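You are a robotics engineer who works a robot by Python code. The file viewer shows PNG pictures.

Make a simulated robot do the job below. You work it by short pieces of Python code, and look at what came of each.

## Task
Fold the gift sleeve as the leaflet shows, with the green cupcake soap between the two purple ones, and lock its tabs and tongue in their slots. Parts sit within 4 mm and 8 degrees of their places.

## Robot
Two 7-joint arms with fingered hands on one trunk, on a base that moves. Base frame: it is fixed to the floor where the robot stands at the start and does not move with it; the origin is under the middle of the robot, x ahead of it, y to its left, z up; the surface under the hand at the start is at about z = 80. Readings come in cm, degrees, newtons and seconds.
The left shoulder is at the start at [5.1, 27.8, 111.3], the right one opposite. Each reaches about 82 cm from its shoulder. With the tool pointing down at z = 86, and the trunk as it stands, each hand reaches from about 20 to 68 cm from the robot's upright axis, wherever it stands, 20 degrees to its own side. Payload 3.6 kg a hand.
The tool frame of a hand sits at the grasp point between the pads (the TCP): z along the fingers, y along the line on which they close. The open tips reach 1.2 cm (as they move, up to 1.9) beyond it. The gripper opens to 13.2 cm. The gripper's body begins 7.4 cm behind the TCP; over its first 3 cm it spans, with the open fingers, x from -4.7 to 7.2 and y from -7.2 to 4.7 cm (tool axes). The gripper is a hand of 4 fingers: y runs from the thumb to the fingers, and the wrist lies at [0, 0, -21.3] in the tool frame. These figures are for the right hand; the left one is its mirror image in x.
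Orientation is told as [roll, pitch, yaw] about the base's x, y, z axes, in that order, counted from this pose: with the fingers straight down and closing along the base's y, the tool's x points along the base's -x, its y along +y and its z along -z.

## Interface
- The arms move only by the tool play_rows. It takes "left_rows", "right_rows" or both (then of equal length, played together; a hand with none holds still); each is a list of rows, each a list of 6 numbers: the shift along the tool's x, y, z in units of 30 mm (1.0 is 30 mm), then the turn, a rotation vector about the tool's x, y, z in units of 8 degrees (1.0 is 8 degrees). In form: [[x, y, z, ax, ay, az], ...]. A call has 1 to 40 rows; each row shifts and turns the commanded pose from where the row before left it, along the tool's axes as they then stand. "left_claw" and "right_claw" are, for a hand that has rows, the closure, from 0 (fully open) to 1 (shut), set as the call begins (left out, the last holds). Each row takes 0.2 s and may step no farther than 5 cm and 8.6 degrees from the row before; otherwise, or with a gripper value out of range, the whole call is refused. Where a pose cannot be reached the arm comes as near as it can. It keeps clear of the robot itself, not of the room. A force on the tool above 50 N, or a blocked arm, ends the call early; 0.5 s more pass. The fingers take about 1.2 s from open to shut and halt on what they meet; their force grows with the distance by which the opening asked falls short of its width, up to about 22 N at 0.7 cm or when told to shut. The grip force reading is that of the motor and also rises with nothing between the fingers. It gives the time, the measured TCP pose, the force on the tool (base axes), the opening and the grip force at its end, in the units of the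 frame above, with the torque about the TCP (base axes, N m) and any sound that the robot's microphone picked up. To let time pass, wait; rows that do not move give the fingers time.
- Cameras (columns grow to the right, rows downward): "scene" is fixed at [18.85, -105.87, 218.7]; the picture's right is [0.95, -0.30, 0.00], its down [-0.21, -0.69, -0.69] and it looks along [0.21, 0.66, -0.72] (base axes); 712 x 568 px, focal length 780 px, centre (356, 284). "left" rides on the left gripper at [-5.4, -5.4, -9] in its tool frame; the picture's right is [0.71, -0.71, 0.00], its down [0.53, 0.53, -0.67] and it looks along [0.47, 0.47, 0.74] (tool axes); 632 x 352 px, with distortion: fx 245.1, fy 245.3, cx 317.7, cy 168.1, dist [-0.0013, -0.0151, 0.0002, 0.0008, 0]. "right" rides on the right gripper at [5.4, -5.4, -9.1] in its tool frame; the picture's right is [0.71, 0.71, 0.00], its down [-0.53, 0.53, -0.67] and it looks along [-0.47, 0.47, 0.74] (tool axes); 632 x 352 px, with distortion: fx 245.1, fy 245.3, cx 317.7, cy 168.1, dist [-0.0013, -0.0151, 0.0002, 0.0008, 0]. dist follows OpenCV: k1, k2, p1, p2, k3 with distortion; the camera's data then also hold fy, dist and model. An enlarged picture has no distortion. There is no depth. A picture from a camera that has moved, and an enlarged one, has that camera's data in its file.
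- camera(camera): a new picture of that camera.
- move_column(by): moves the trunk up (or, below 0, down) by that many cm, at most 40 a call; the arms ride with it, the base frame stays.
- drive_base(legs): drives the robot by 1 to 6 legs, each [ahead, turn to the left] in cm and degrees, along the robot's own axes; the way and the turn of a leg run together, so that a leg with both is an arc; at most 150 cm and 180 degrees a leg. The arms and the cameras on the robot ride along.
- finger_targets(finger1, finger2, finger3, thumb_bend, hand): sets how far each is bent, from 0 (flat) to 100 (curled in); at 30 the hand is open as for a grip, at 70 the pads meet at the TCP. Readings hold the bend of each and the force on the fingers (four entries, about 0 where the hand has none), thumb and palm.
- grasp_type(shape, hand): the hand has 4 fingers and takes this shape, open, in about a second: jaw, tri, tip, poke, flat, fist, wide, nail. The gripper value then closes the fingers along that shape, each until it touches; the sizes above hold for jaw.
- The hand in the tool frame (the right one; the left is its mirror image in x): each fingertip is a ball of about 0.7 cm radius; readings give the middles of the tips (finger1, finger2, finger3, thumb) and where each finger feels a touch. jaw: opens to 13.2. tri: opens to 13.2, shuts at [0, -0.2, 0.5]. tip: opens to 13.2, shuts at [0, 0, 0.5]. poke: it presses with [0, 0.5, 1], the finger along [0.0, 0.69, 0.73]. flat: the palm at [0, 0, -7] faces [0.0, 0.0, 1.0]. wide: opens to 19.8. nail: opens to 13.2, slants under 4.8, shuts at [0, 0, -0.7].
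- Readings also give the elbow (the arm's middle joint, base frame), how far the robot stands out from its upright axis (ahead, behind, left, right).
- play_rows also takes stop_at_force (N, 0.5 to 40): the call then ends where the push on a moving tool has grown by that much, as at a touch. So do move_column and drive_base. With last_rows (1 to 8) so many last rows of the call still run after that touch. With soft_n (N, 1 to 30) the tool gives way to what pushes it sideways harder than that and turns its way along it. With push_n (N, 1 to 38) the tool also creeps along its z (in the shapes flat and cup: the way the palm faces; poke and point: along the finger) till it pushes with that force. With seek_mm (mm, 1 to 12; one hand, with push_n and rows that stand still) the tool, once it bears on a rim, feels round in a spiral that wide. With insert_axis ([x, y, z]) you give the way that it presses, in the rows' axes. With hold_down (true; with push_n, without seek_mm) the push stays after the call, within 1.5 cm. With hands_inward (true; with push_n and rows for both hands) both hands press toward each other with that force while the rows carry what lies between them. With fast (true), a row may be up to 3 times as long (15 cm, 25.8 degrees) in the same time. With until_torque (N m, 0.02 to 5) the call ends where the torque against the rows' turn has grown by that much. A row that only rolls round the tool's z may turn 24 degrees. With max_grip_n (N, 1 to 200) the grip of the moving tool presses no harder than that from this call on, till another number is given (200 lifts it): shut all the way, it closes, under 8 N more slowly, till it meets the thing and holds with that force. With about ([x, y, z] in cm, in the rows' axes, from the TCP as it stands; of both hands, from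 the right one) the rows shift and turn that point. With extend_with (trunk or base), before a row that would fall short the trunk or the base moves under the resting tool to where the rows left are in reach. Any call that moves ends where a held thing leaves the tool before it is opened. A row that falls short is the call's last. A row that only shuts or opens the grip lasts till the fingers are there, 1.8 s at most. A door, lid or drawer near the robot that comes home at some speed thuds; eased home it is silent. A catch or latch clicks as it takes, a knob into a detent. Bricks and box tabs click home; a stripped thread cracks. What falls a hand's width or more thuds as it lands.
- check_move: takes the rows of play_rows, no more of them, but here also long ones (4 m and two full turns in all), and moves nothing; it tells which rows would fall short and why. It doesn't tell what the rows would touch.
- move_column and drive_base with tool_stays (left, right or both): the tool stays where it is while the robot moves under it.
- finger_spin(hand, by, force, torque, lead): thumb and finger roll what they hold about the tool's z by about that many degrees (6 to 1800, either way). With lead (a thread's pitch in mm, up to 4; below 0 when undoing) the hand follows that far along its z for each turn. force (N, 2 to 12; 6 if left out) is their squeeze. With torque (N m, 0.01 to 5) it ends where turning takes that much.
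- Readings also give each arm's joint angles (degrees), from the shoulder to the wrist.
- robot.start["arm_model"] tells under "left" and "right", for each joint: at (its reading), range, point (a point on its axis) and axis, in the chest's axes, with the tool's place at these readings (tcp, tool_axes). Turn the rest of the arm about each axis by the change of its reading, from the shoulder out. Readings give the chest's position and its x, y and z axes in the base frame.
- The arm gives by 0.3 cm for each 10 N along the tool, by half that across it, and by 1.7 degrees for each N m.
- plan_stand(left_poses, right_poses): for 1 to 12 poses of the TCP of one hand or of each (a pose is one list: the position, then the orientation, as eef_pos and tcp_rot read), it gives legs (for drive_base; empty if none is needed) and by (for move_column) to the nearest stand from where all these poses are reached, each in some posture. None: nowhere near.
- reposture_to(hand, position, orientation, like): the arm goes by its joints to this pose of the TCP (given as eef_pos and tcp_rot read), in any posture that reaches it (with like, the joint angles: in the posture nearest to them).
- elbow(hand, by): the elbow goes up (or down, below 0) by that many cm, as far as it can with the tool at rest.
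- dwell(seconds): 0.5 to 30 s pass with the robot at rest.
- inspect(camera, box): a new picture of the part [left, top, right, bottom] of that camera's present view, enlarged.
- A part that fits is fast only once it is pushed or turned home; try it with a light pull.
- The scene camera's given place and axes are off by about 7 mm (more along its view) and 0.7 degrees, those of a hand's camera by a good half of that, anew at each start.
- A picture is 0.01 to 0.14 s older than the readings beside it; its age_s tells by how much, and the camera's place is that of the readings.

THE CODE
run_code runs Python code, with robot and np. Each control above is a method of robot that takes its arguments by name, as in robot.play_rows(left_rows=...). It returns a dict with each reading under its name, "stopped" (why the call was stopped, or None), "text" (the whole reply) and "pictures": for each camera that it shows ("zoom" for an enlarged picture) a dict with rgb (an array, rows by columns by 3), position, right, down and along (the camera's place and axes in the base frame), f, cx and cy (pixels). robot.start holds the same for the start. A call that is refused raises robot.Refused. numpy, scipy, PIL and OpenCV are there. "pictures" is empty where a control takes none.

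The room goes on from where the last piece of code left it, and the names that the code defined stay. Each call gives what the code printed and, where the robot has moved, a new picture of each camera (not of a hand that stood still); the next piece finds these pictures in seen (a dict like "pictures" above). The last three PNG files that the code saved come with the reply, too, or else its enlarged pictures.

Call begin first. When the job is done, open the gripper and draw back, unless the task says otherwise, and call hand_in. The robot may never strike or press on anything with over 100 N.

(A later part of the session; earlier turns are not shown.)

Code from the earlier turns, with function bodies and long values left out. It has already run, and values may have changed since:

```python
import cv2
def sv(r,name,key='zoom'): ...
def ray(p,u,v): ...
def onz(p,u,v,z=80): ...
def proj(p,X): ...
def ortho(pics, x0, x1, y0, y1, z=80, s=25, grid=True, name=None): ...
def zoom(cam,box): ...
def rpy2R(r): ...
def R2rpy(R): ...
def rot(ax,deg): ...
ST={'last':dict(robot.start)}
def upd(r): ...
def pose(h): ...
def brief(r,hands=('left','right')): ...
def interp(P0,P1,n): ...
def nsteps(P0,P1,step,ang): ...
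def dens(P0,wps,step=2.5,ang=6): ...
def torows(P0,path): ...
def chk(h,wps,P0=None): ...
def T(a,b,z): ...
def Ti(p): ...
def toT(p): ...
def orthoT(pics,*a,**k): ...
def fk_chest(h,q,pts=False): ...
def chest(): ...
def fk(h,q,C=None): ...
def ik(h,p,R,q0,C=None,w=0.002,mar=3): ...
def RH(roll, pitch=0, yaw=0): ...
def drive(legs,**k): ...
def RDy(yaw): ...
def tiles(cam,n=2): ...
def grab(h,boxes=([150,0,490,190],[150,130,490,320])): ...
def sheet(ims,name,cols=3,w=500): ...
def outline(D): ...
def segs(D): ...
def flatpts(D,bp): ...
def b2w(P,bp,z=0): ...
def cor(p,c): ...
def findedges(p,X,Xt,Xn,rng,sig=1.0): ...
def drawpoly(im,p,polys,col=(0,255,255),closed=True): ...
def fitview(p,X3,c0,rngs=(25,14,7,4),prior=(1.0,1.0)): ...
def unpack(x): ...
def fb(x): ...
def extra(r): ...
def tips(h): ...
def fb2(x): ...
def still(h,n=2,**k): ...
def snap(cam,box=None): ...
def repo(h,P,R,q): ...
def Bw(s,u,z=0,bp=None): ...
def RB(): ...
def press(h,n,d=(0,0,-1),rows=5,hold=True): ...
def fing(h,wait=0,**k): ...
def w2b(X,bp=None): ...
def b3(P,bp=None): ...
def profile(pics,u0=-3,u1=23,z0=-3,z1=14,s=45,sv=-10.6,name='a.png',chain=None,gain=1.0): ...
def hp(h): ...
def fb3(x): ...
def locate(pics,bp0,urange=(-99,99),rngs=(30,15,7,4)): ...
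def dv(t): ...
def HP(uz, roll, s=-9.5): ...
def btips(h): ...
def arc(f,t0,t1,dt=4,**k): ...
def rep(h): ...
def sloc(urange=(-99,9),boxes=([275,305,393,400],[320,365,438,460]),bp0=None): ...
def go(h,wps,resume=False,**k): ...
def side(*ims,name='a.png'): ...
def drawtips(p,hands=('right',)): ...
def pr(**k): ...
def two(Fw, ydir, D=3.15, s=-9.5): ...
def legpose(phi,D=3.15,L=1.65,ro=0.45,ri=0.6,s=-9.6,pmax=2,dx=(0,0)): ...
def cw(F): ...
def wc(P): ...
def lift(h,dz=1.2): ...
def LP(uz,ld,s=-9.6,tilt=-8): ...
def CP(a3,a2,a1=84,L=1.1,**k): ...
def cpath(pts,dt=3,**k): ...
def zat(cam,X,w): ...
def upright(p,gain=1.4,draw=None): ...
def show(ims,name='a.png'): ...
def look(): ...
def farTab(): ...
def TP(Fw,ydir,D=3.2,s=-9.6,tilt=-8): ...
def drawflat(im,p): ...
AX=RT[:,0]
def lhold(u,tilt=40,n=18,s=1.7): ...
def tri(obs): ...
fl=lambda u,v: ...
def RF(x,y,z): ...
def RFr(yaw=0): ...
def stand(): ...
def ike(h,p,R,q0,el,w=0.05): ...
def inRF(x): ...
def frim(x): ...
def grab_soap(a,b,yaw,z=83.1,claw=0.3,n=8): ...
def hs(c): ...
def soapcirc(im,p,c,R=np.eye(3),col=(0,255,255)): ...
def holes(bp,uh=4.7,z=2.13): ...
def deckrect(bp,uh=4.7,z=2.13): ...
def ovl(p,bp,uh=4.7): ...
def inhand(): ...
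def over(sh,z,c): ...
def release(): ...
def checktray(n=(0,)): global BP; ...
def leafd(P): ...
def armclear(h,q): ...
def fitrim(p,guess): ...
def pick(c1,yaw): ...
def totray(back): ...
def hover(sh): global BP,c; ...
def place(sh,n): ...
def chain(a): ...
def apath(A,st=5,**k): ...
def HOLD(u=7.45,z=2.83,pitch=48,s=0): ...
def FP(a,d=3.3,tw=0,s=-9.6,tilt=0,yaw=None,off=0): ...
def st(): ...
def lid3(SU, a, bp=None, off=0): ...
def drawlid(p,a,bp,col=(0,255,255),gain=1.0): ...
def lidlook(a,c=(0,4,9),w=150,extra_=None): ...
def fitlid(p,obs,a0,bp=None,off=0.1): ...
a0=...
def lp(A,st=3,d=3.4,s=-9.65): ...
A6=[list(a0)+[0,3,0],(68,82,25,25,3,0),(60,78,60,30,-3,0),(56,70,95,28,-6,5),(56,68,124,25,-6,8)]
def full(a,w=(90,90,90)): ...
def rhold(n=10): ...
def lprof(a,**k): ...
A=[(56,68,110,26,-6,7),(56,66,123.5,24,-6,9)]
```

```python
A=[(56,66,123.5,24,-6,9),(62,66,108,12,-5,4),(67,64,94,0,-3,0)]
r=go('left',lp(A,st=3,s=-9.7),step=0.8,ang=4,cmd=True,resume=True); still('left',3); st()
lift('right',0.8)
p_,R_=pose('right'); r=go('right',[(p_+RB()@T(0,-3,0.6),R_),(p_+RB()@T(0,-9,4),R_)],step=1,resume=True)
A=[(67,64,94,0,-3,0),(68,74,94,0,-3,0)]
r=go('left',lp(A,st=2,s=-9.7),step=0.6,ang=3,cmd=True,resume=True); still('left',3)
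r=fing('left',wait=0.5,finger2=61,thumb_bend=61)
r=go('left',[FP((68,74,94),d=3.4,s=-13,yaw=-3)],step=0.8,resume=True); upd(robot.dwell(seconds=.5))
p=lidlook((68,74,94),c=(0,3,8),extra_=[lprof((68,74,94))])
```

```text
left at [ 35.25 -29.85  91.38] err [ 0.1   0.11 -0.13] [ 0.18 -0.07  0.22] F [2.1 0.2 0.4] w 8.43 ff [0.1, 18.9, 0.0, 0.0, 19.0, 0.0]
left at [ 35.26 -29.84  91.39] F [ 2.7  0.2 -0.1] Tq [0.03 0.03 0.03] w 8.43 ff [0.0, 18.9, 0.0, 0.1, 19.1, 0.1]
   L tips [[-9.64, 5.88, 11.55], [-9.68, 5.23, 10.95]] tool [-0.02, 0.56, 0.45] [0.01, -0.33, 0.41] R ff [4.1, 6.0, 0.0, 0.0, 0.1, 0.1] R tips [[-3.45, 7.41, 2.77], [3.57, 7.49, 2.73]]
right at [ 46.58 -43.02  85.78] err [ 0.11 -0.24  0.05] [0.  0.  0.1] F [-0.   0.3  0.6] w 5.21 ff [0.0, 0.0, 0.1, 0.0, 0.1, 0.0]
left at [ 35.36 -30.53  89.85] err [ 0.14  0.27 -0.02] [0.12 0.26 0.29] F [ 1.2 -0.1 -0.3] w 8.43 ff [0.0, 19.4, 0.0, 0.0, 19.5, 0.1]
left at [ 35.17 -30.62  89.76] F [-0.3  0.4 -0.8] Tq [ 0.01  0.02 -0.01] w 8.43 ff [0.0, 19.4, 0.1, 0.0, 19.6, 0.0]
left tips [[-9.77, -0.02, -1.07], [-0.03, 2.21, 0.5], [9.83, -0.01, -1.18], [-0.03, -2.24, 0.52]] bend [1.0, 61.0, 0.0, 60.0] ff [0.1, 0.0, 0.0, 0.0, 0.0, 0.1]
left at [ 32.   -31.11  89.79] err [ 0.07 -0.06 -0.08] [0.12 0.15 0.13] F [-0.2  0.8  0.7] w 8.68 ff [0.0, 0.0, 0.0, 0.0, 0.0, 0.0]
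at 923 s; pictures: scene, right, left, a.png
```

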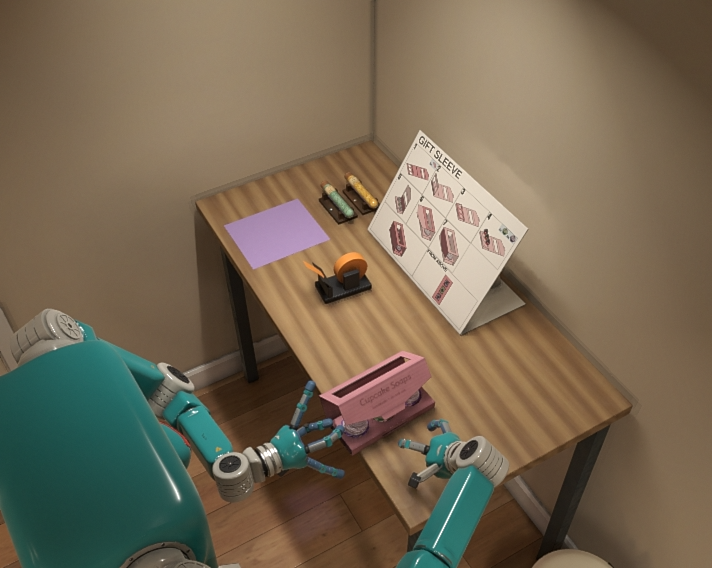

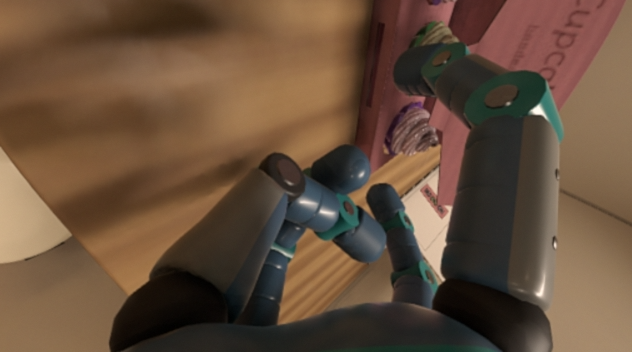

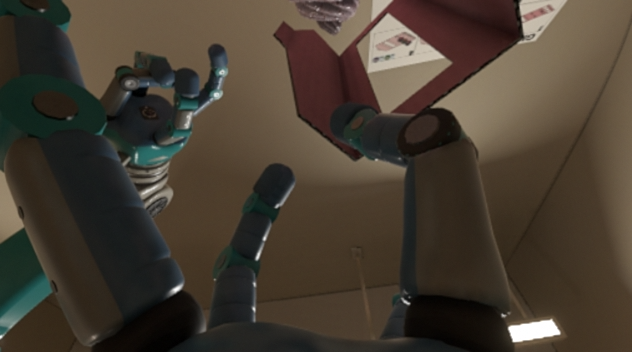

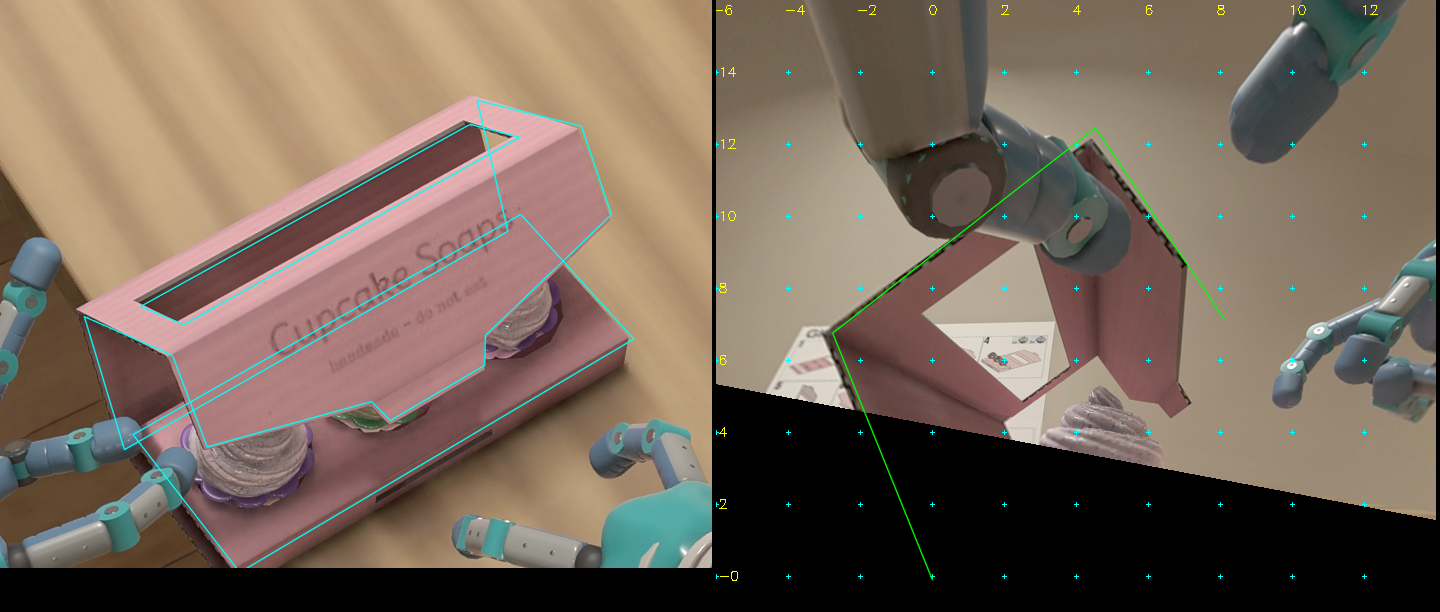

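```python
def LV(u,z,s=-27,yaw=-20,roll=45,pitch=0):
    R=RB()@RH(roll,pitch,yaw); return (b3([s,u,z])-R@np.array([-5.4,-5.4,-9]),R)
p_,R_=pose('left'); W=[(p_+RB()@T(-4,0,0),R_),LV(8.5,6.5)]
r=chk('left',W); r=go('left',W,step=2,ang=7)
r=upd(robot.grasp_type(shape='tip',hand='left'))
def CP(up,lo,s=0):
    # right hand: finger2 tip centre at up, thumb tip centre at lo
    up=np.array(up);lo=np.array(lo); d=lo-up; pitch=np.degrees(np.arctan2(d[1],d[0]))+90; m=(up+lo)/2
    R=RB()@rot(AX,90-pitch)@RDy(0); return (b3([s,m[0],m[1]])-R@np.array([0,0,0.5]),R)
out=dv(41)
p_,R_=pose('right'); W=[(p_+RB()@T(0,0,8),R_),CP(np.array([3.55,12.37])+8*out,np.array([9.36,5.64])+8*out)]
r=chk('right',W); r=go('right',W,step=2,ang=6)
r=upd(robot.grasp_type(shape='wide',hand='right')); r=upd(robot.dwell(seconds=1.5)); print(r['right_fingertips'],r['right_bend'])
r=still('right',1,max_grip_n=12)
r=fing('right',wait=1,finger2=42,thumb_bend=42); print(btips('right'))
show([profile(hp('left'),u0=-5,u1=19,z0=-1,z1=19,s=32,chain=chain((67.5,76.5,89))[:4],gain=1.5,name=None),profile(hp('left'),u0=3,u1=19,z0=0,z1=19,s=34,sv=-2.5,chain=chain((67.5,76.5,89)),gain=1.5,name=None)])
```

```text
every row is in reach
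left fingertips at the last pose, as now bent (base frame): [[33.4, -29.1, 93.6], [35.5, -20.8, 88.2], [34.2, -15.3, 79.8], [35.4, -23.9, 85.1]]
left at [ 29.38 -29.26  86.69] err [ 0.03 -0.03 -0.01] [-0.08  0.09  0.18] F [ 0.1 -0.2  0.4] w 8.68 ff [0.1, 0.1, 0.1, 0.1, 0.1, 0.0]
every row is in reach
right fingertips at the last pose, as now bent (base frame): [[47.8, -26.7, 94.6], [51.5, -22.5, 98.1], [51.7, -27.6, 96.3], [52.8, -26.7, 99.0]]
right at [ 45.88 -36.33  95.01] err [-0.    0.14  0.23] [ 0.11 -0.09 -0.25] F [-0.8 -0.5 -0.8] w 5.25 ff [0.0, 0.0, 0.0, 0.0, 0.1, 0.1]
[[10.23, 0.05, -1.56], [0.02, 10.39, -1.78], [-10.4, 0.06, -1.77], [0.01, -10.34, -1.72]] [0.0, 0.0, 0.0, 5.0]
right at [ 45.89 -36.32  95.01] F [-0.6  0.   0.4] Tq [-0.01  0.02  0.01] w 19.64 ff [0.1, 0.1, 0.1, 0.1, 0.0, 0.0]
right tips [[10.31, 0.0, -1.71], [0.04, 8.46, 0.09], [-10.4, 0.06, -1.77], [0.03, -7.03, 0.46]] bend [0.0, 18.0, 0.0, 32.0] ff [0.0, 0.0, 0.0, 0.0, 0.0, 0.2]
[[-10.3   13.99  15.91]
 [ -0.01   7.15  21.17]
 [ 10.41  14.08  16.03]
 [ -0.02  16.97   9.18]]
at 936 s; pictures: scene, right, left, a.png
```

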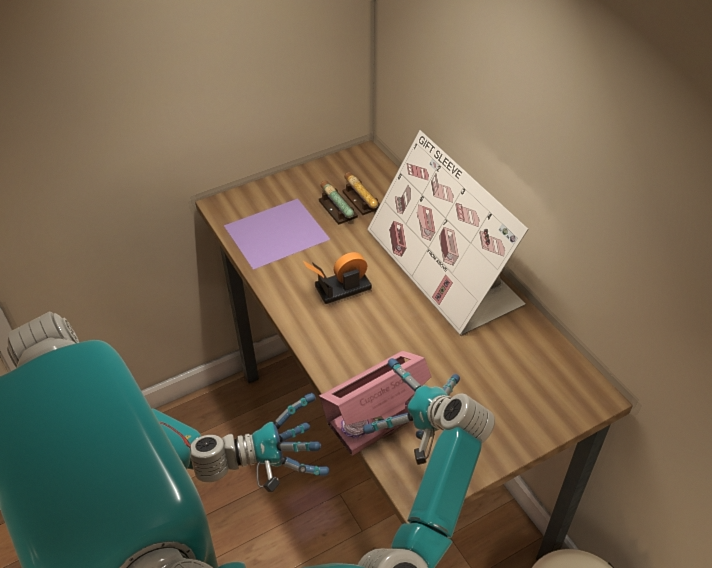

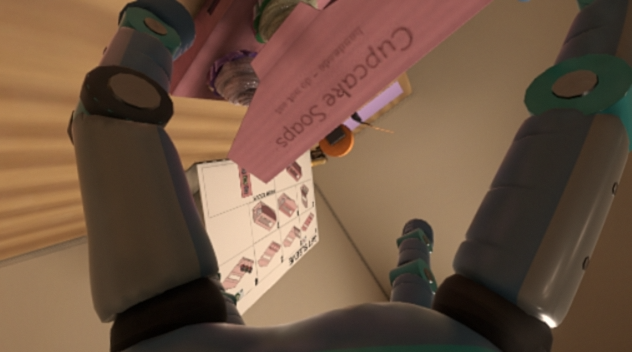

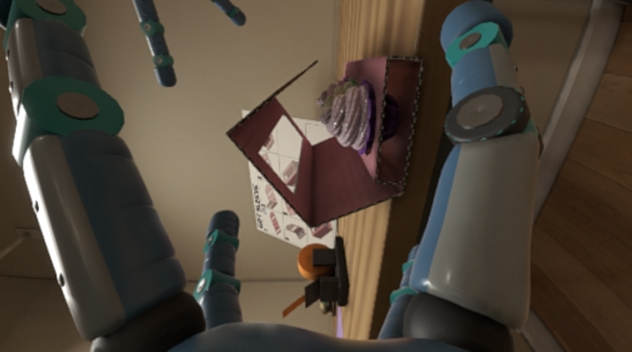

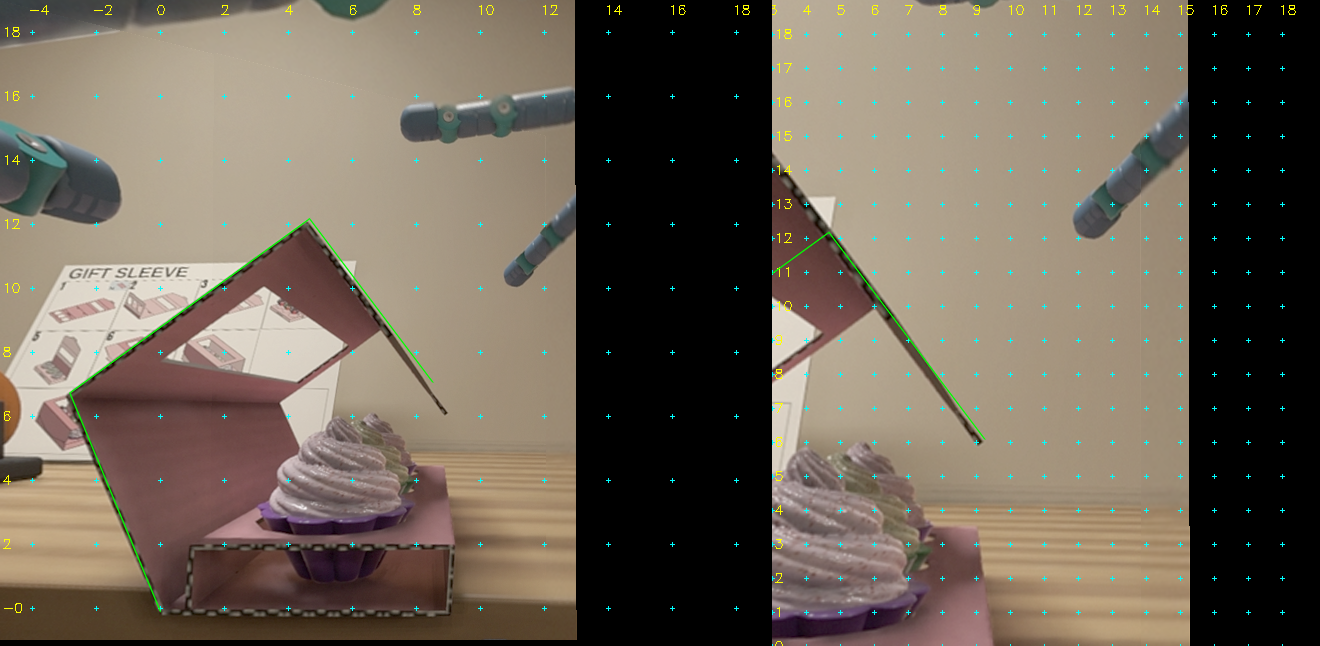

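```python
r=go('left',[LV(9,6.5,yaw=-28,s=-27.5)],step=2,ang=5,quiet=True)
r=fing('right',wait=2,finger2=43,thumb_bend=43); r=upd(robot.dwell(seconds=1)); print(r['right_fingertips'],r['right_bend'])
AR=[67.5,77,89]
def ends(a,e=0.75,gap=0.0):
    C=chain(a); td=180-a[0]-a[1]; fd=td-a[2]
    return C[2]-e*dv(td)+(0.65+gap)*dv(td+90), C[4]+(0.58+gap)*dv(fd)+0.08*dv(fd+90)
up,lo=ends(AR); print(up,lo,np.linalg.norm(up-lo))
def CPm(up,lo,s=0):
    # like CP but uses the fingers' present bend: the middle of the two tips goes to the middle of up/lo
    P,R=CP(up,lo,s); t=np.array(ST['last']['right_fingertips'])[[1,3]].mean(0); return (P+R@np.array([0,0,0.5])-R@t,R)
r=go('right',[CPm(up+2.2*out,lo+2.2*out)],step=1,stop_at_force=3)
def tv(a=None,box=(2,14,3,15),s=52,sv=0,tips_=True,gain=1.5):
    u0,u1,z0,z1=box; c=b3([sv,(u0+u1)/2,(z0+z1)/2]); w=max(106,int((max(u1-u0,z1-z0)+1)*245/26*632/352*0.62))
    pics=[zat('left',c,w),snap('left',[0,0,632,352])]
    im=profile(pics,u0,u1,z0,z1,s=s,sv=sv,chain=None if a is None else chain(a),gain=gain,name=None)
    if tips_:
        for t in btips('right')[[1,3]]: cv2.circle(im,(int((t[1]-u0)*s),int((z1-t[2])*s)),int(0.55*s),(255,255,0),1,cv2.LINE_AA)
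    return im
upd(robot.dwell(seconds=.5)); print(btips('right'))
show([tv(AR,(2,16,3,16),s=46),tv(AR,(7.5,14,3.5,10),s=92)])
```

```text
right tips [[10.43, 0.01, -1.76], [0.13, 8.46, 0.04], [-10.4, 0.06, -1.77], [0.12, -4.74, 0.41]] bend [0.0, 18.0, 0.0, 41.0] ff [0.0, 0.1, 0.0, 0.0, 0.0, 0.0]
[[10.43, 0.01, -1.76], [0.13, 8.46, 0.04], [-10.4, 0.06, -1.77], [0.12, -4.74, 0.41]] [0.0, 18.0, 0.0, 41.0]
[ 3.72 12.21] [9.65 5.57] 8.900708269721855
right at [ 45.83 -33.42  89.17] err [ 0.06 -0.08 -0.12] [0.08 0.01 0.15] F [ 0.3  0.6 -0.6] w 10.11 ff [0.0, 0.0, 0.1, 0.0, 0.0, 0.0]
[[-10.23  11.19  10.15]
 [  0.05   4.2   15.26]
 [ 10.6   11.11  10.19]
 [  0.08  12.7    5.16]]
at 945 s; pictures: scene, right, left, a.png
```

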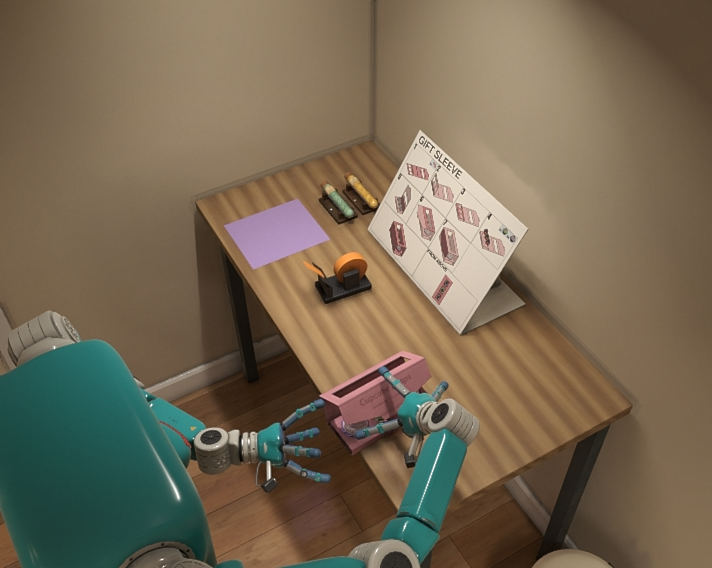

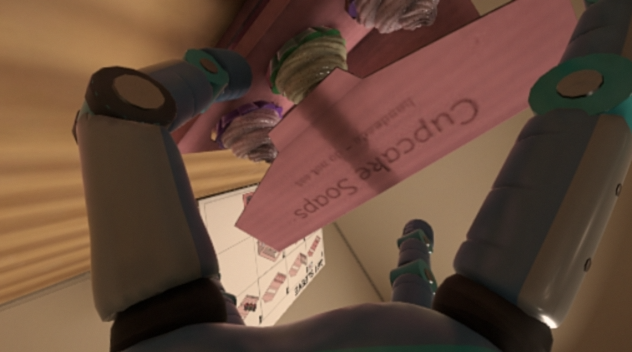

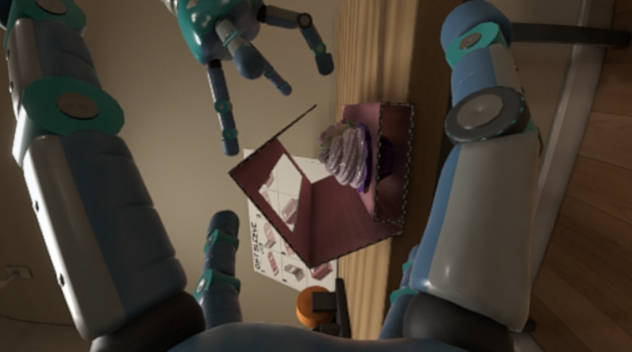

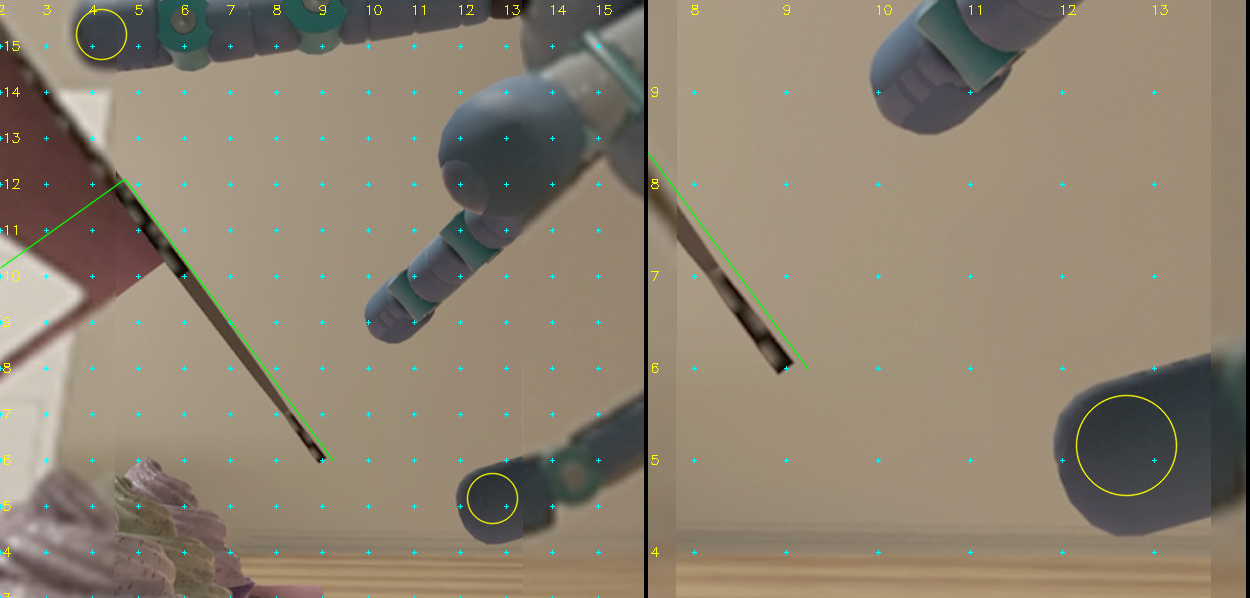

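```python
p_,R_=pose('right'); r=go('right',[CP(up+5.5*out,lo+5.5*out)],step=1,quiet=True)
r=upd(robot.grasp_type(shape='tip',hand='right')); r=still('right',8,right_claw=0.34,max_grip_n=200); print(r['right_fingertips'],r['right_bend'])
r=fing('right',wait=1,finger1=0,finger3=0)
r=go('right',[CPm(up+1.2*out,lo+1.2*out)],step=0.8,stop_at_force=3)
upd(robot.dwell(seconds=.5)); print(btips('right'))
show([tv(AR,(2,16,3,16),s=46),tv(AR,(7,13.5,3.5,10),s=92)])
```

```text
right at [ 45.69 -34.73  92.96] F [-0.1  0.1  0.1] Tq [ 0.02 -0.    0.02] w 8.73 ff [0.0, 0.0, 0.0, 0.1, 0.0, 0.0]
[[9.47, -0.04, -0.78], [-0.04, 4.98, 0.45], [-9.43, 0.08, -0.7], [-0.08, -4.99, 0.59]] [7.0, 44.0, 7.0, 44.0]
right tips [[9.84, 0.07, -1.26], [-0.04, 4.98, 0.45], [-9.77, -0.05, -1.18], [-0.08, -4.99, 0.59]] bend [0.0, 44.0, 0.0, 44.0] ff [0.0, 0.1, 0.0, 0.1, 0.0, 0.0]
right at [ 45.28 -31.67  90.2 ] err [-0.17 -0.08 -0.03] [0.08 0.01 0.15] F [-0.6  0.3  0.2] w 9.7 ff [0.0, 0.1, 0.0, 0.0, 0.1, 0.0]
[[-10.06   8.95  10.94]
 [ -0.19   4.38  13.47]
 [  9.55   8.92  10.8 ]
 [ -0.14  10.91   5.93]]
at 955 s; pictures: scene, right, a.png
```

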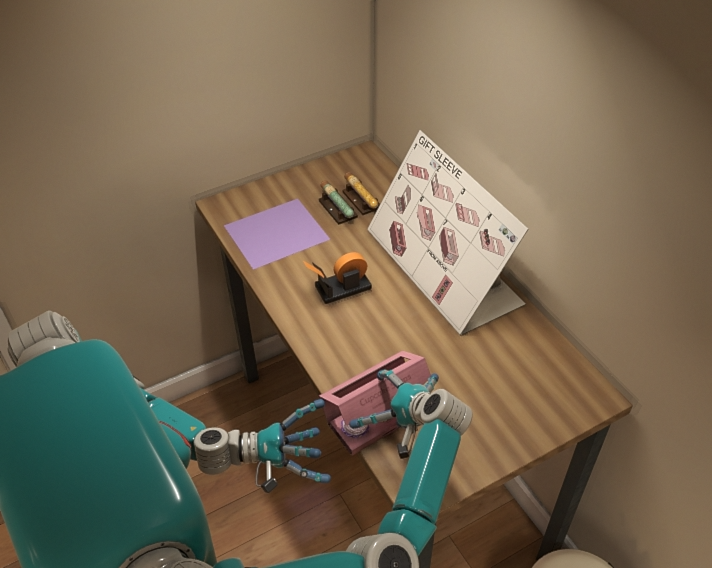

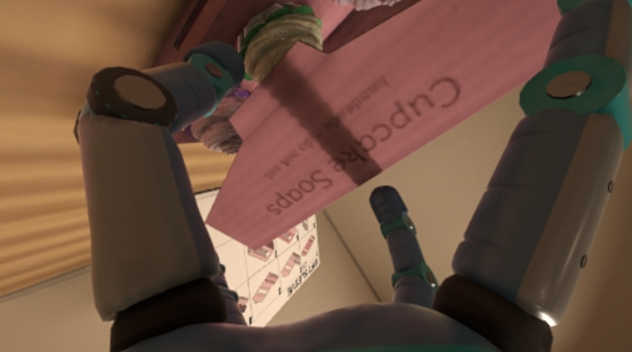

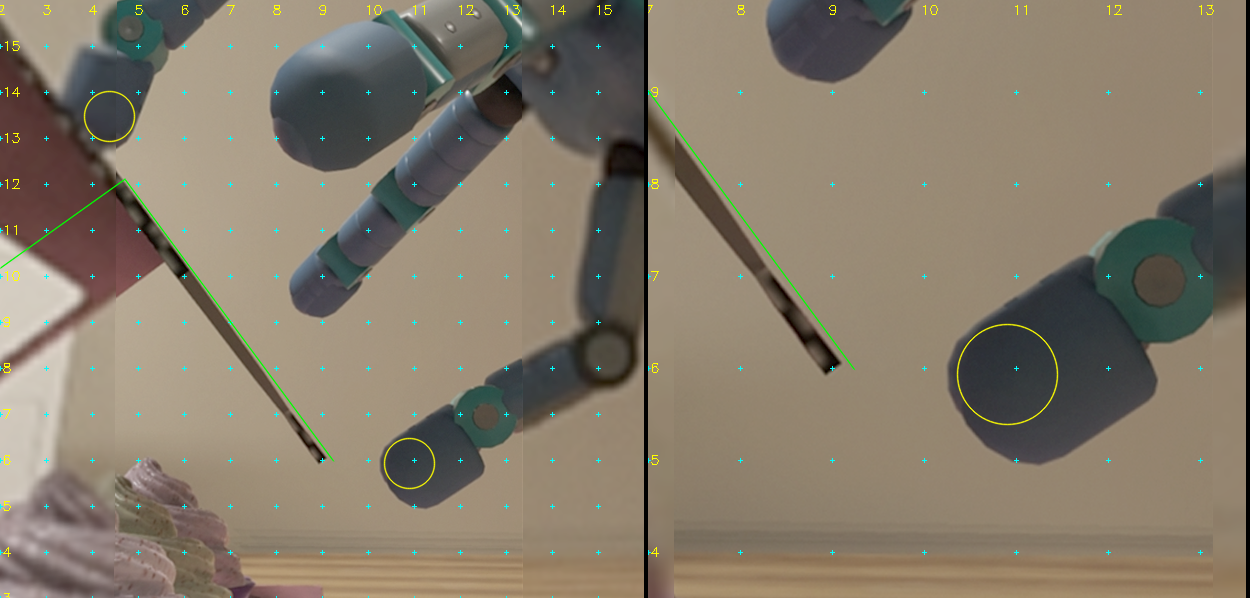

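```python
r=fing('right',wait=0.5,thumb_bend=47)
up=np.array([3.27,12.33]); lo=np.array([9.36,5.10])
r=go('right',[CPm(up+0.8*out,lo+0.8*out),CPm(up,lo)],step=0.4,stop_at_force=2,cmd=True)
upd(robot.dwell(seconds=.5)); print(btips('right'),ST['last']['right_finger forces'])
show([tv(AR,(1,14,3,16),s=46),tv(AR,(6,12.5,3.5,10),s=92)])
```

```text
right tips [[9.84, 0.07, -1.26], [-0.04, 4.98, 0.45], [-9.77, -0.05, -1.18], [0.02, -4.55, 0.58]] bend [0.0, 44.0, 0.0, 47.0] ff [0.0, 0.0, 0.0, 0.0, 0.0, 0.0]
right at [ 45.26 -30.37  89.13] err [-0.15  0.09  0.05] [-0.58 -0.14  0.05] F [-0.4  0.1  0.1] w 9.42 ff [0.0, 0.0, 0.1, 0.1, 0.0, 0.0]
[[-9.99  7.69  9.8 ]
 [-0.12  3.19 12.42]
 [ 9.62  7.69  9.69]
 [-0.16  9.3   5.11]] [0.0, 0.1, 0.0, 0.1, 0.0, 0.0]
at 958 s; pictures: scene, right, a.png
```

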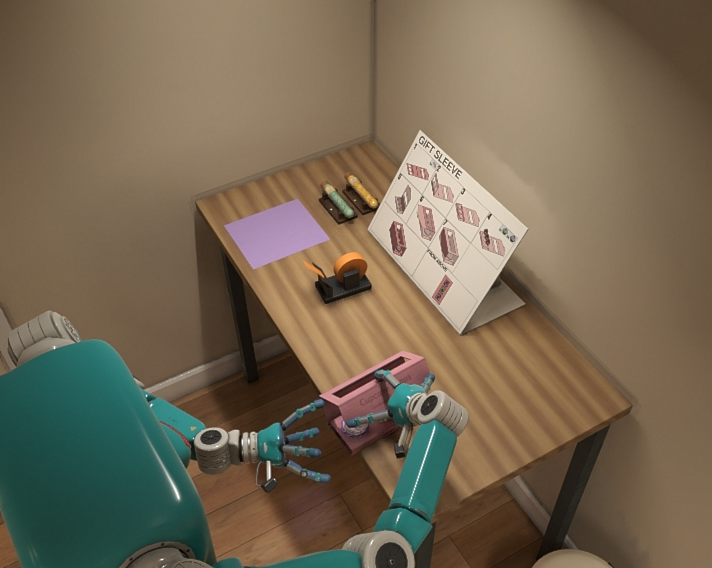

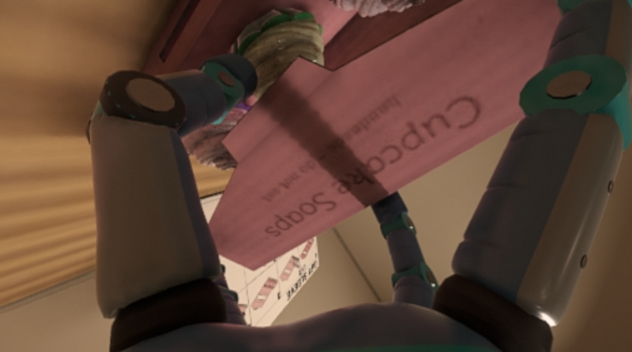

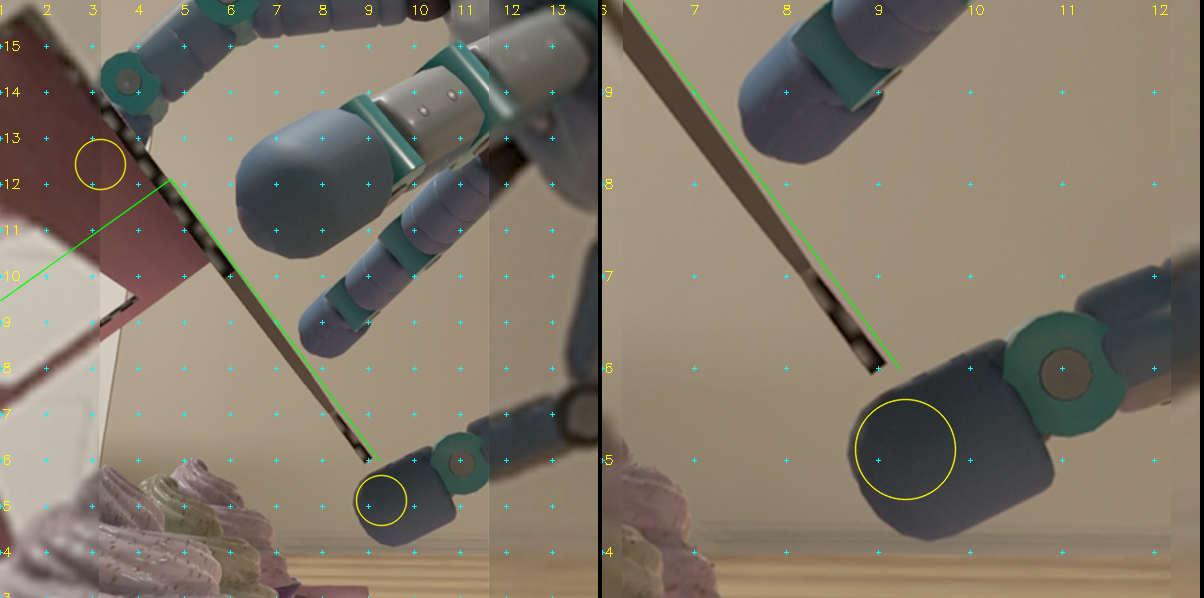

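```python
lo=lo-0.25*dv(36)
r=go('right',[CPm(up,lo)],step=0.3,cmd=True,quiet=True)
def sq(**k):
    r=fing('right',**k); upd(robot.dwell(seconds=.5)); L=ST['last']; print('  ',btips('right')[[1,3]].round(2).tolist(),L['right_finger forces'],L['right_touch'])
    return tv(None,(5.5,12,3.5,10),s=70)
ims=[sq(thumb_bend=49.5),sq(thumb_bend=51)]
show(ims)
```

```text
right tips [[9.84, 0.07, -1.26], [-0.04, 4.98, 0.45], [-9.77, -0.05, -1.18], [-0.07, -4.17, 0.67]] bend [0.0, 44.0, 0.0, 49.0] ff [0.0, 0.1, 0.0, 0.0, 0.0, 0.0]
   [[-0.15, 3.32, 12.48], [-0.1, 8.9, 5.22]] [0.0, 0.0, 0.0, 0.1, 0.0, 0.0] [None, [-0.38, 4.89, 1.27], None, None]
right tips [[9.84, 0.07, -1.26], [-0.04, 4.98, 0.45], [-9.77, -0.05, -1.18], [-0.04, -3.81, 0.6]] bend [0.0, 44.0, 0.0, 51.0] ff [0.0, 0.1, 0.0, 0.1, 0.2, 0.1]
   [[-0.16, 3.32, 12.48], [-0.14, 8.72, 5.55]] [0.0, 0.2, 0.0, 0.0, 0.2, 0.1] [None, [-0.38, 4.89, 1.27], None, None]
at 961 s; pictures: scene, a.png
```

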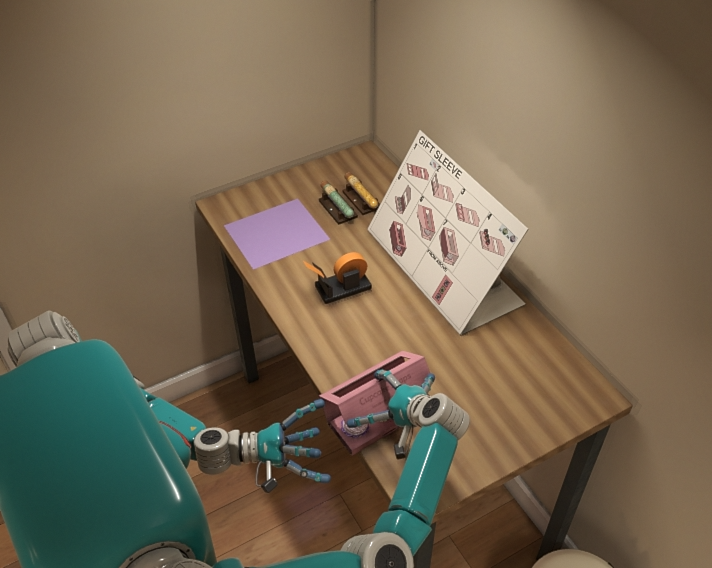

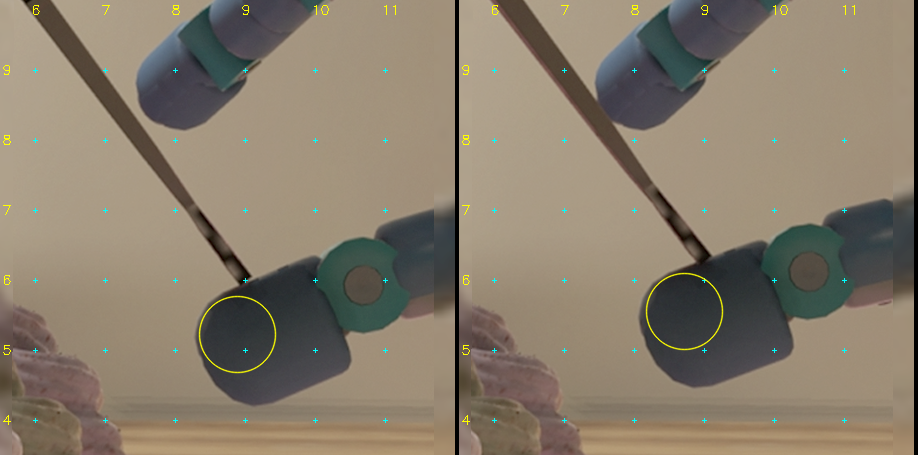

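```python
ims=[sq(finger2=45.5),sq(finger2=47)]
show(ims+[zat('scene',b3([0,5,11]),70)['rgb']])
```

```text
right tips [[9.84, 0.07, -1.26], [0.01, 4.83, 0.49], [-9.77, -0.05, -1.18], [0.01, -3.82, 0.45]] bend [0.0, 45.0, 0.0, 51.0] ff [0.1, 2.1, 0.1, 0.1, 1.9, 0.1]
   [[-0.21, 3.31, 12.37], [-0.14, 8.69, 5.68]] [0.0, 2.3, 0.0, 0.0, 2.0, 0.0] [None, [0.03, 4.42, 0.45], None, [-0.08, -3.43, -0.23]]
right tips [[9.84, 0.07, -1.26], [0.01, 4.3, 0.58], [-9.77, -0.05, -1.18], [-0.01, -4.14, 0.62]] bend [0.0, 48.0, 0.0, 50.0] ff [0.1, 4.6, 0.1, 0.1, 3.9, 0.0]
   [[-0.16, 3.5, 11.95], [-0.17, 8.92, 5.3]] [0.0, 4.6, 0.0, 0.0, 3.8, 0.1] [None, [0.02, 3.95, 0.73], None, [0.05, -3.87, -0.08]]
at 965 s; pictures: scene, a.png
```

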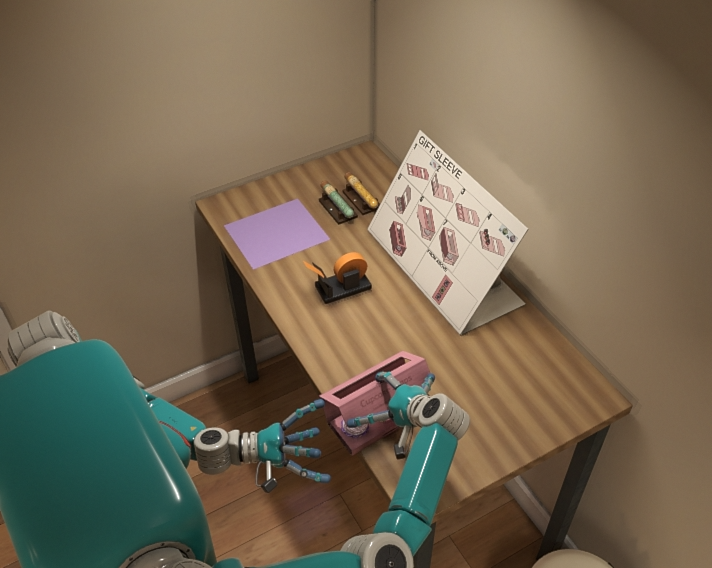

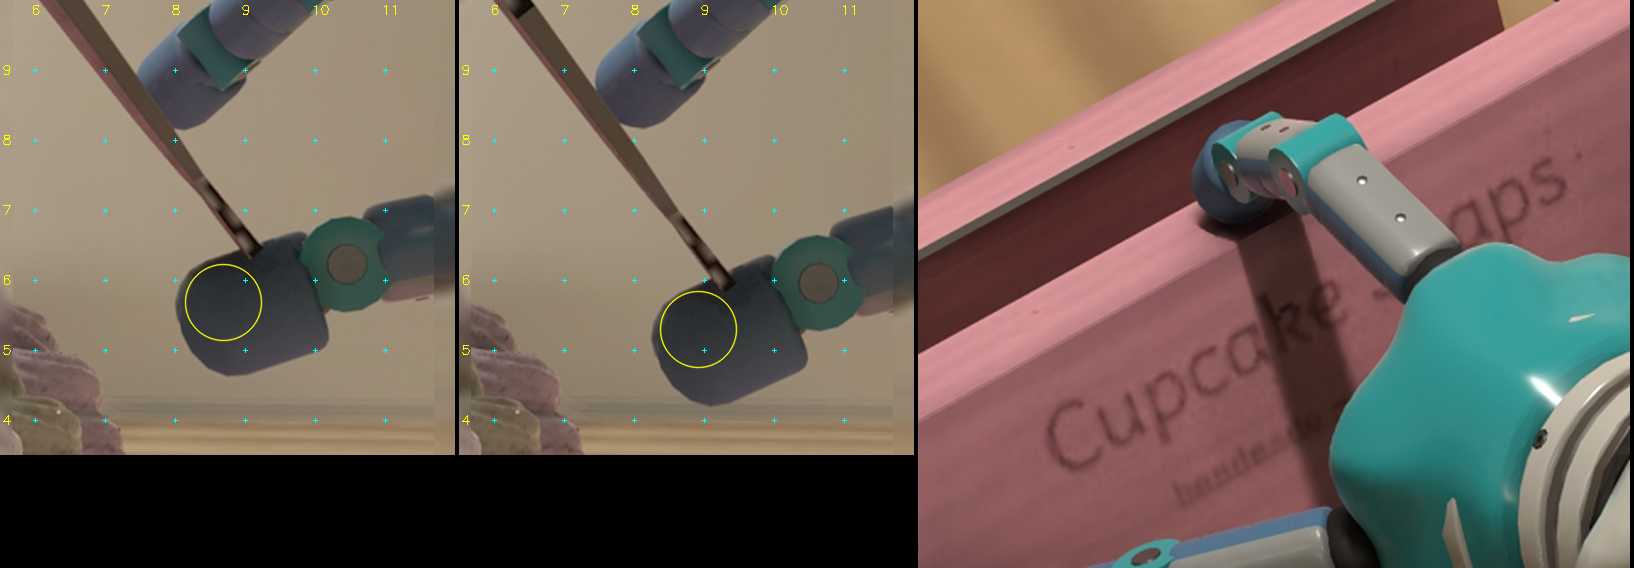

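```python
ims=[sq(finger2=49.5),sq(finger2=51.5)]
show(ims+[tv(AR,(1,14,3,16),s=35)])
```

```text
right tips [[9.66, -0.01, -0.98], [-0.01, 4.3, 0.52], [-9.79, -0.05, -1.06], [0.02, -4.28, 0.55]] bend [6.0, 48.0, 1.0, 48.0] ff [0.8, 3.7, 0.1, 0.0, 2.7, 0.0]
   [[-0.18, 3.35, 12.3], [-0.16, 8.47, 5.91]] [0.0, 9.1, 0.1, 0.0, 8.0, 0.0] [None, [0.05, 4.47, 0.58], None, [0.05, -3.3, -0.34]]
right tips [[9.99, 0.0, -1.31], [0.09, 4.03, 0.56], [-10.05, -0.01, -1.4], [0.01, -4.5, 0.46]] bend [0.0, 50.0, 0.0, 47.0] ff [0.0, 5.9, 0.0, 0.0, 4.8, 0.0]
   [[-0.16, 3.82, 11.57], [-0.14, 9.16, 5.05]] [0.0, 6.0, 0.1, 0.0, 4.7, 0.0] [None, [-0.04, 3.45, 0.6], None, [0.03, -4.28, -0.72]]
at 969 s; pictures: scene, a.png
```

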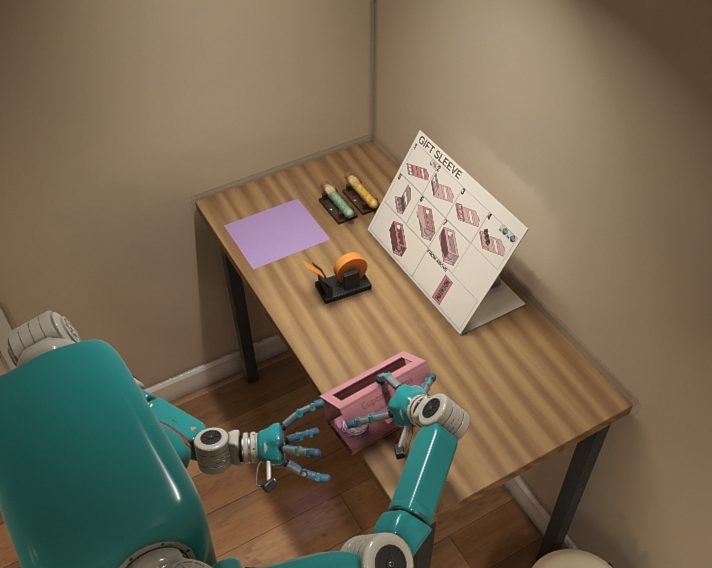

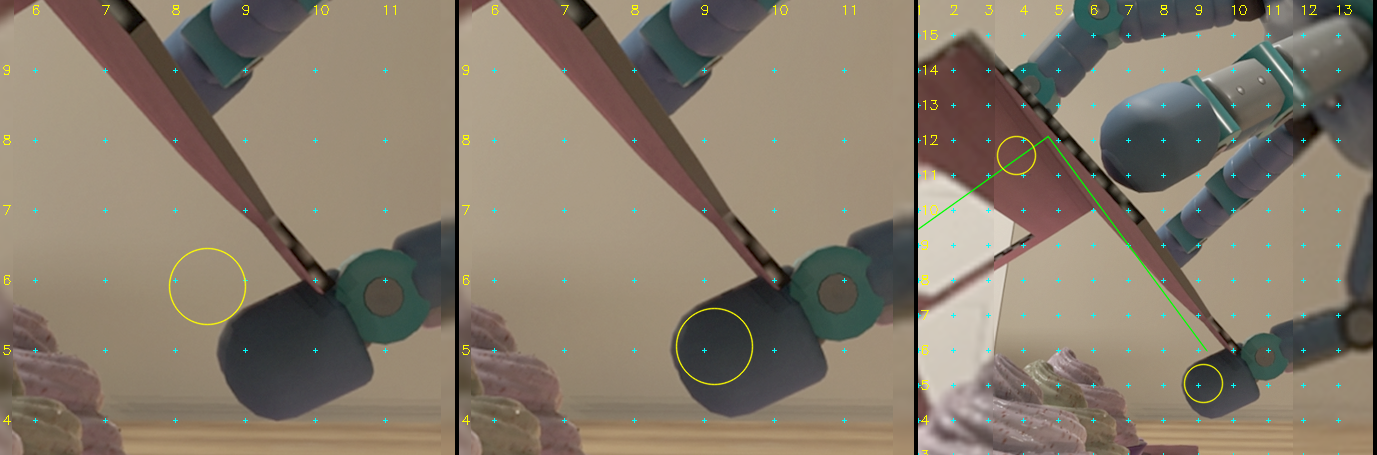

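```python
r=fing('right',wait=1,finger2=42,thumb_bend=42)
p_,R_=pose('right'); r=go('right',[(p_-R_[:,2]*3,R_)],step=0.7,resume=True,stop_at_force=3); upd(robot.dwell(seconds=.5))
show([profile(hp('left'),u0=-5,u1=13,z0=-1,z1=15,s=38,chain=chain(AR)[:4],gain=1.5,name=None),tv(AR,(6,12.5,3.5,10),s=92)])
```

```text
right tips [[9.99, 0.0, -1.31], [-0.07, 5.33, 0.48], [-10.05, -0.01, -1.4], [0.05, -5.3, 0.48]] bend [0.0, 42.0, 0.0, 41.0] ff [0.0, 0.0, 0.0, 0.0, 0.0, 0.1]
right at [ 45.5  -32.71  90.97] err [ 0.04 -0.07  0.07] [ 0.01 -0.1  -0.  ] F [ 0.5  0.2 -0.3] w 9.98 ff [0.0, 0.1, 0.1, 0.1, 0.0, 0.0]
at 974 s; pictures: scene, right, a.png
```

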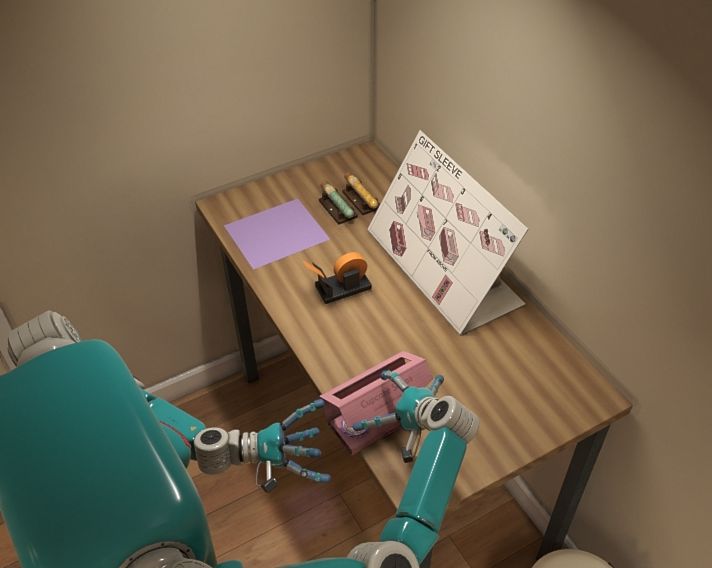

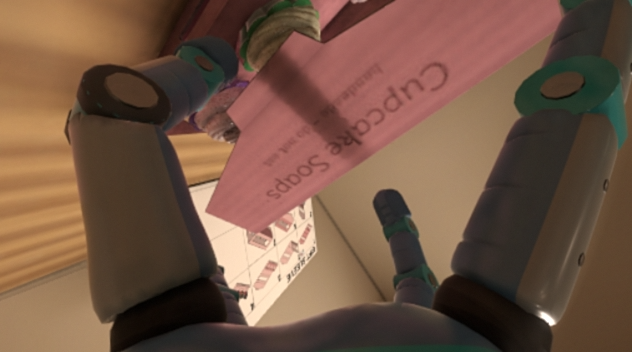

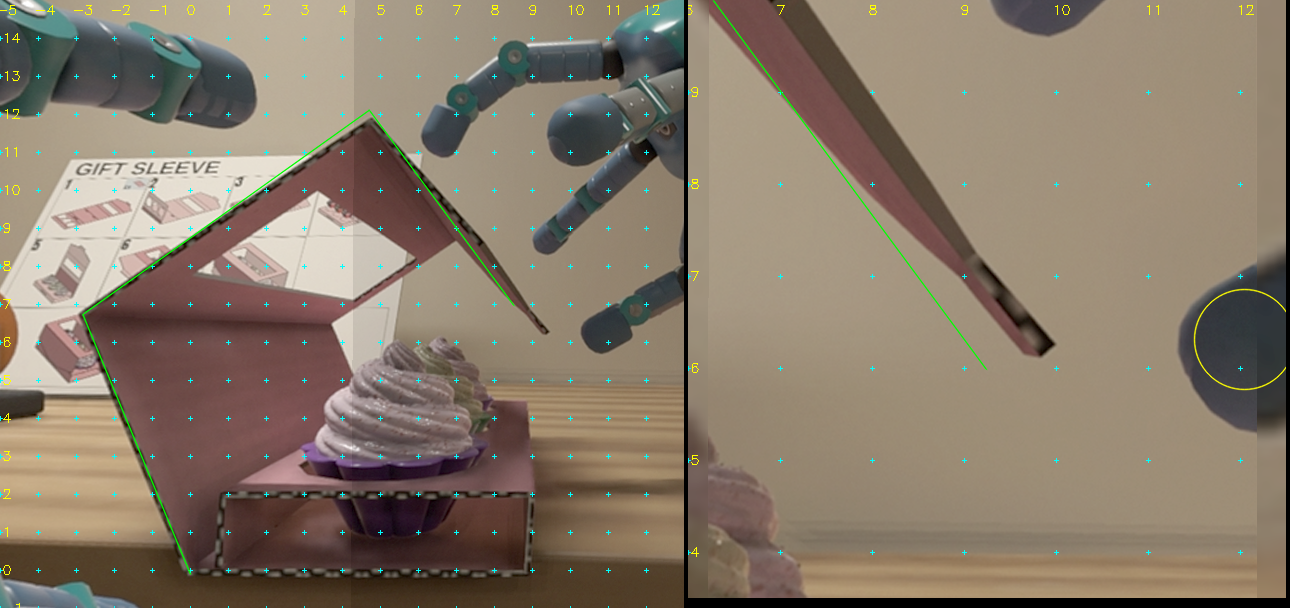

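```python
p_,R_=pose('right'); r=go('right',[(p_-R_[:,2]*7,R_)],step=1.5,quiet=True)
r=upd(robot.grasp_type(shape='tip',hand='right'))
def RV(s,u,z,pitch=25,yaw=0):
    # right camera at (s,u,z), camera on the robot's side of the hand, hand pointing left and down
    R=RB()@rot([0,0,1],-yaw)@rot(AX,90-pitch)@RDy(-45); return (b3([s,u,z])-R@np.array([5.4,-5.4,-9.1]),R)
W=[RV(-9,29,12,pitch=22)]
P_,R_=W[0]; print(w2b(P_),w2b(P_+np.array([[9.5,0,-.8],[-9.5,0,-.8],[0,7.3,.5],[0,-7.3,.5]])@R_.T))
r=chk('right',W); r=go('right',W,step=2,ang=6,stop_at_force=5)
AR=[67.7,78.5,83]; D=3.2
r=go('left',[FP(AR,d=D,s=-16,yaw=0)],step=2,ang=7); r=still('left',6,left_claw=0.8)
r=go('left',[FP(AR,d=D,s=-13,yaw=12)],step=1,ang=4,stop_at_force=3); upd(robot.dwell(seconds=.5)); print(btips('left'))
show([lprof(AR),upright(snap('right',[158,0,474,176]))])
```

```text
[-1.36 20.56  8.59] [[-8.08 18.79 15.12]
 [ 5.35 23.82  2.66]
 [ 3.8  18.17 13.19]
 [-6.53 22.03  3.62]]
every row is in reach
right fingertips at the last pose, as now bent (base frame): [[46.6, -33.8, 95.5], [57.9, -29.7, 93.4], [61.2, -34.9, 82.9], [49.1, -36.4, 83.9]]
right at [ 45.19 -44.16  88.78] err [ 0.09  0.08 -0.01] [-0.    0.14 -0.27] F [-0.1 -0.4  0.7] w 13.22 ff [0.1, 0.0, 0.0, 0.1, 0.0, 0.0]
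left at [ 29.04 -31.95  89.53] err [ 0.06 -0.11 -0.15] [-0.08 -0.27 -0.05] F [-0.2 -0.2 -0.2] w 13.15 ff [0.0, 0.0, 0.0, 0.0, 0.1, 0.0]
left at [ 29.05 -31.95  89.52] F [ 0.1  0.1 -0.1] Tq [-0.02 -0.02  0.01] w 2.64 ff [0.0, 0.0, 0.0, 0.0, 0.0, 0.0]
left at [ 31.97 -31.66  89.57] err [-0.02  0.02 -0.03] [0.5  0.17 0.29] F [-0.2  0.2 -0.2] w 2.64 ff [0.0, 0.0, 0.0, 0.1, 0.1, 0.0]
[[-12.16  12.87   2.46]
 [-13.03   8.39  10.66]
 [-16.45   1.06  16.4 ]
 [-13.1    5.42   8.06]]
at 989 s; pictures: scene, right, left, a.png
```

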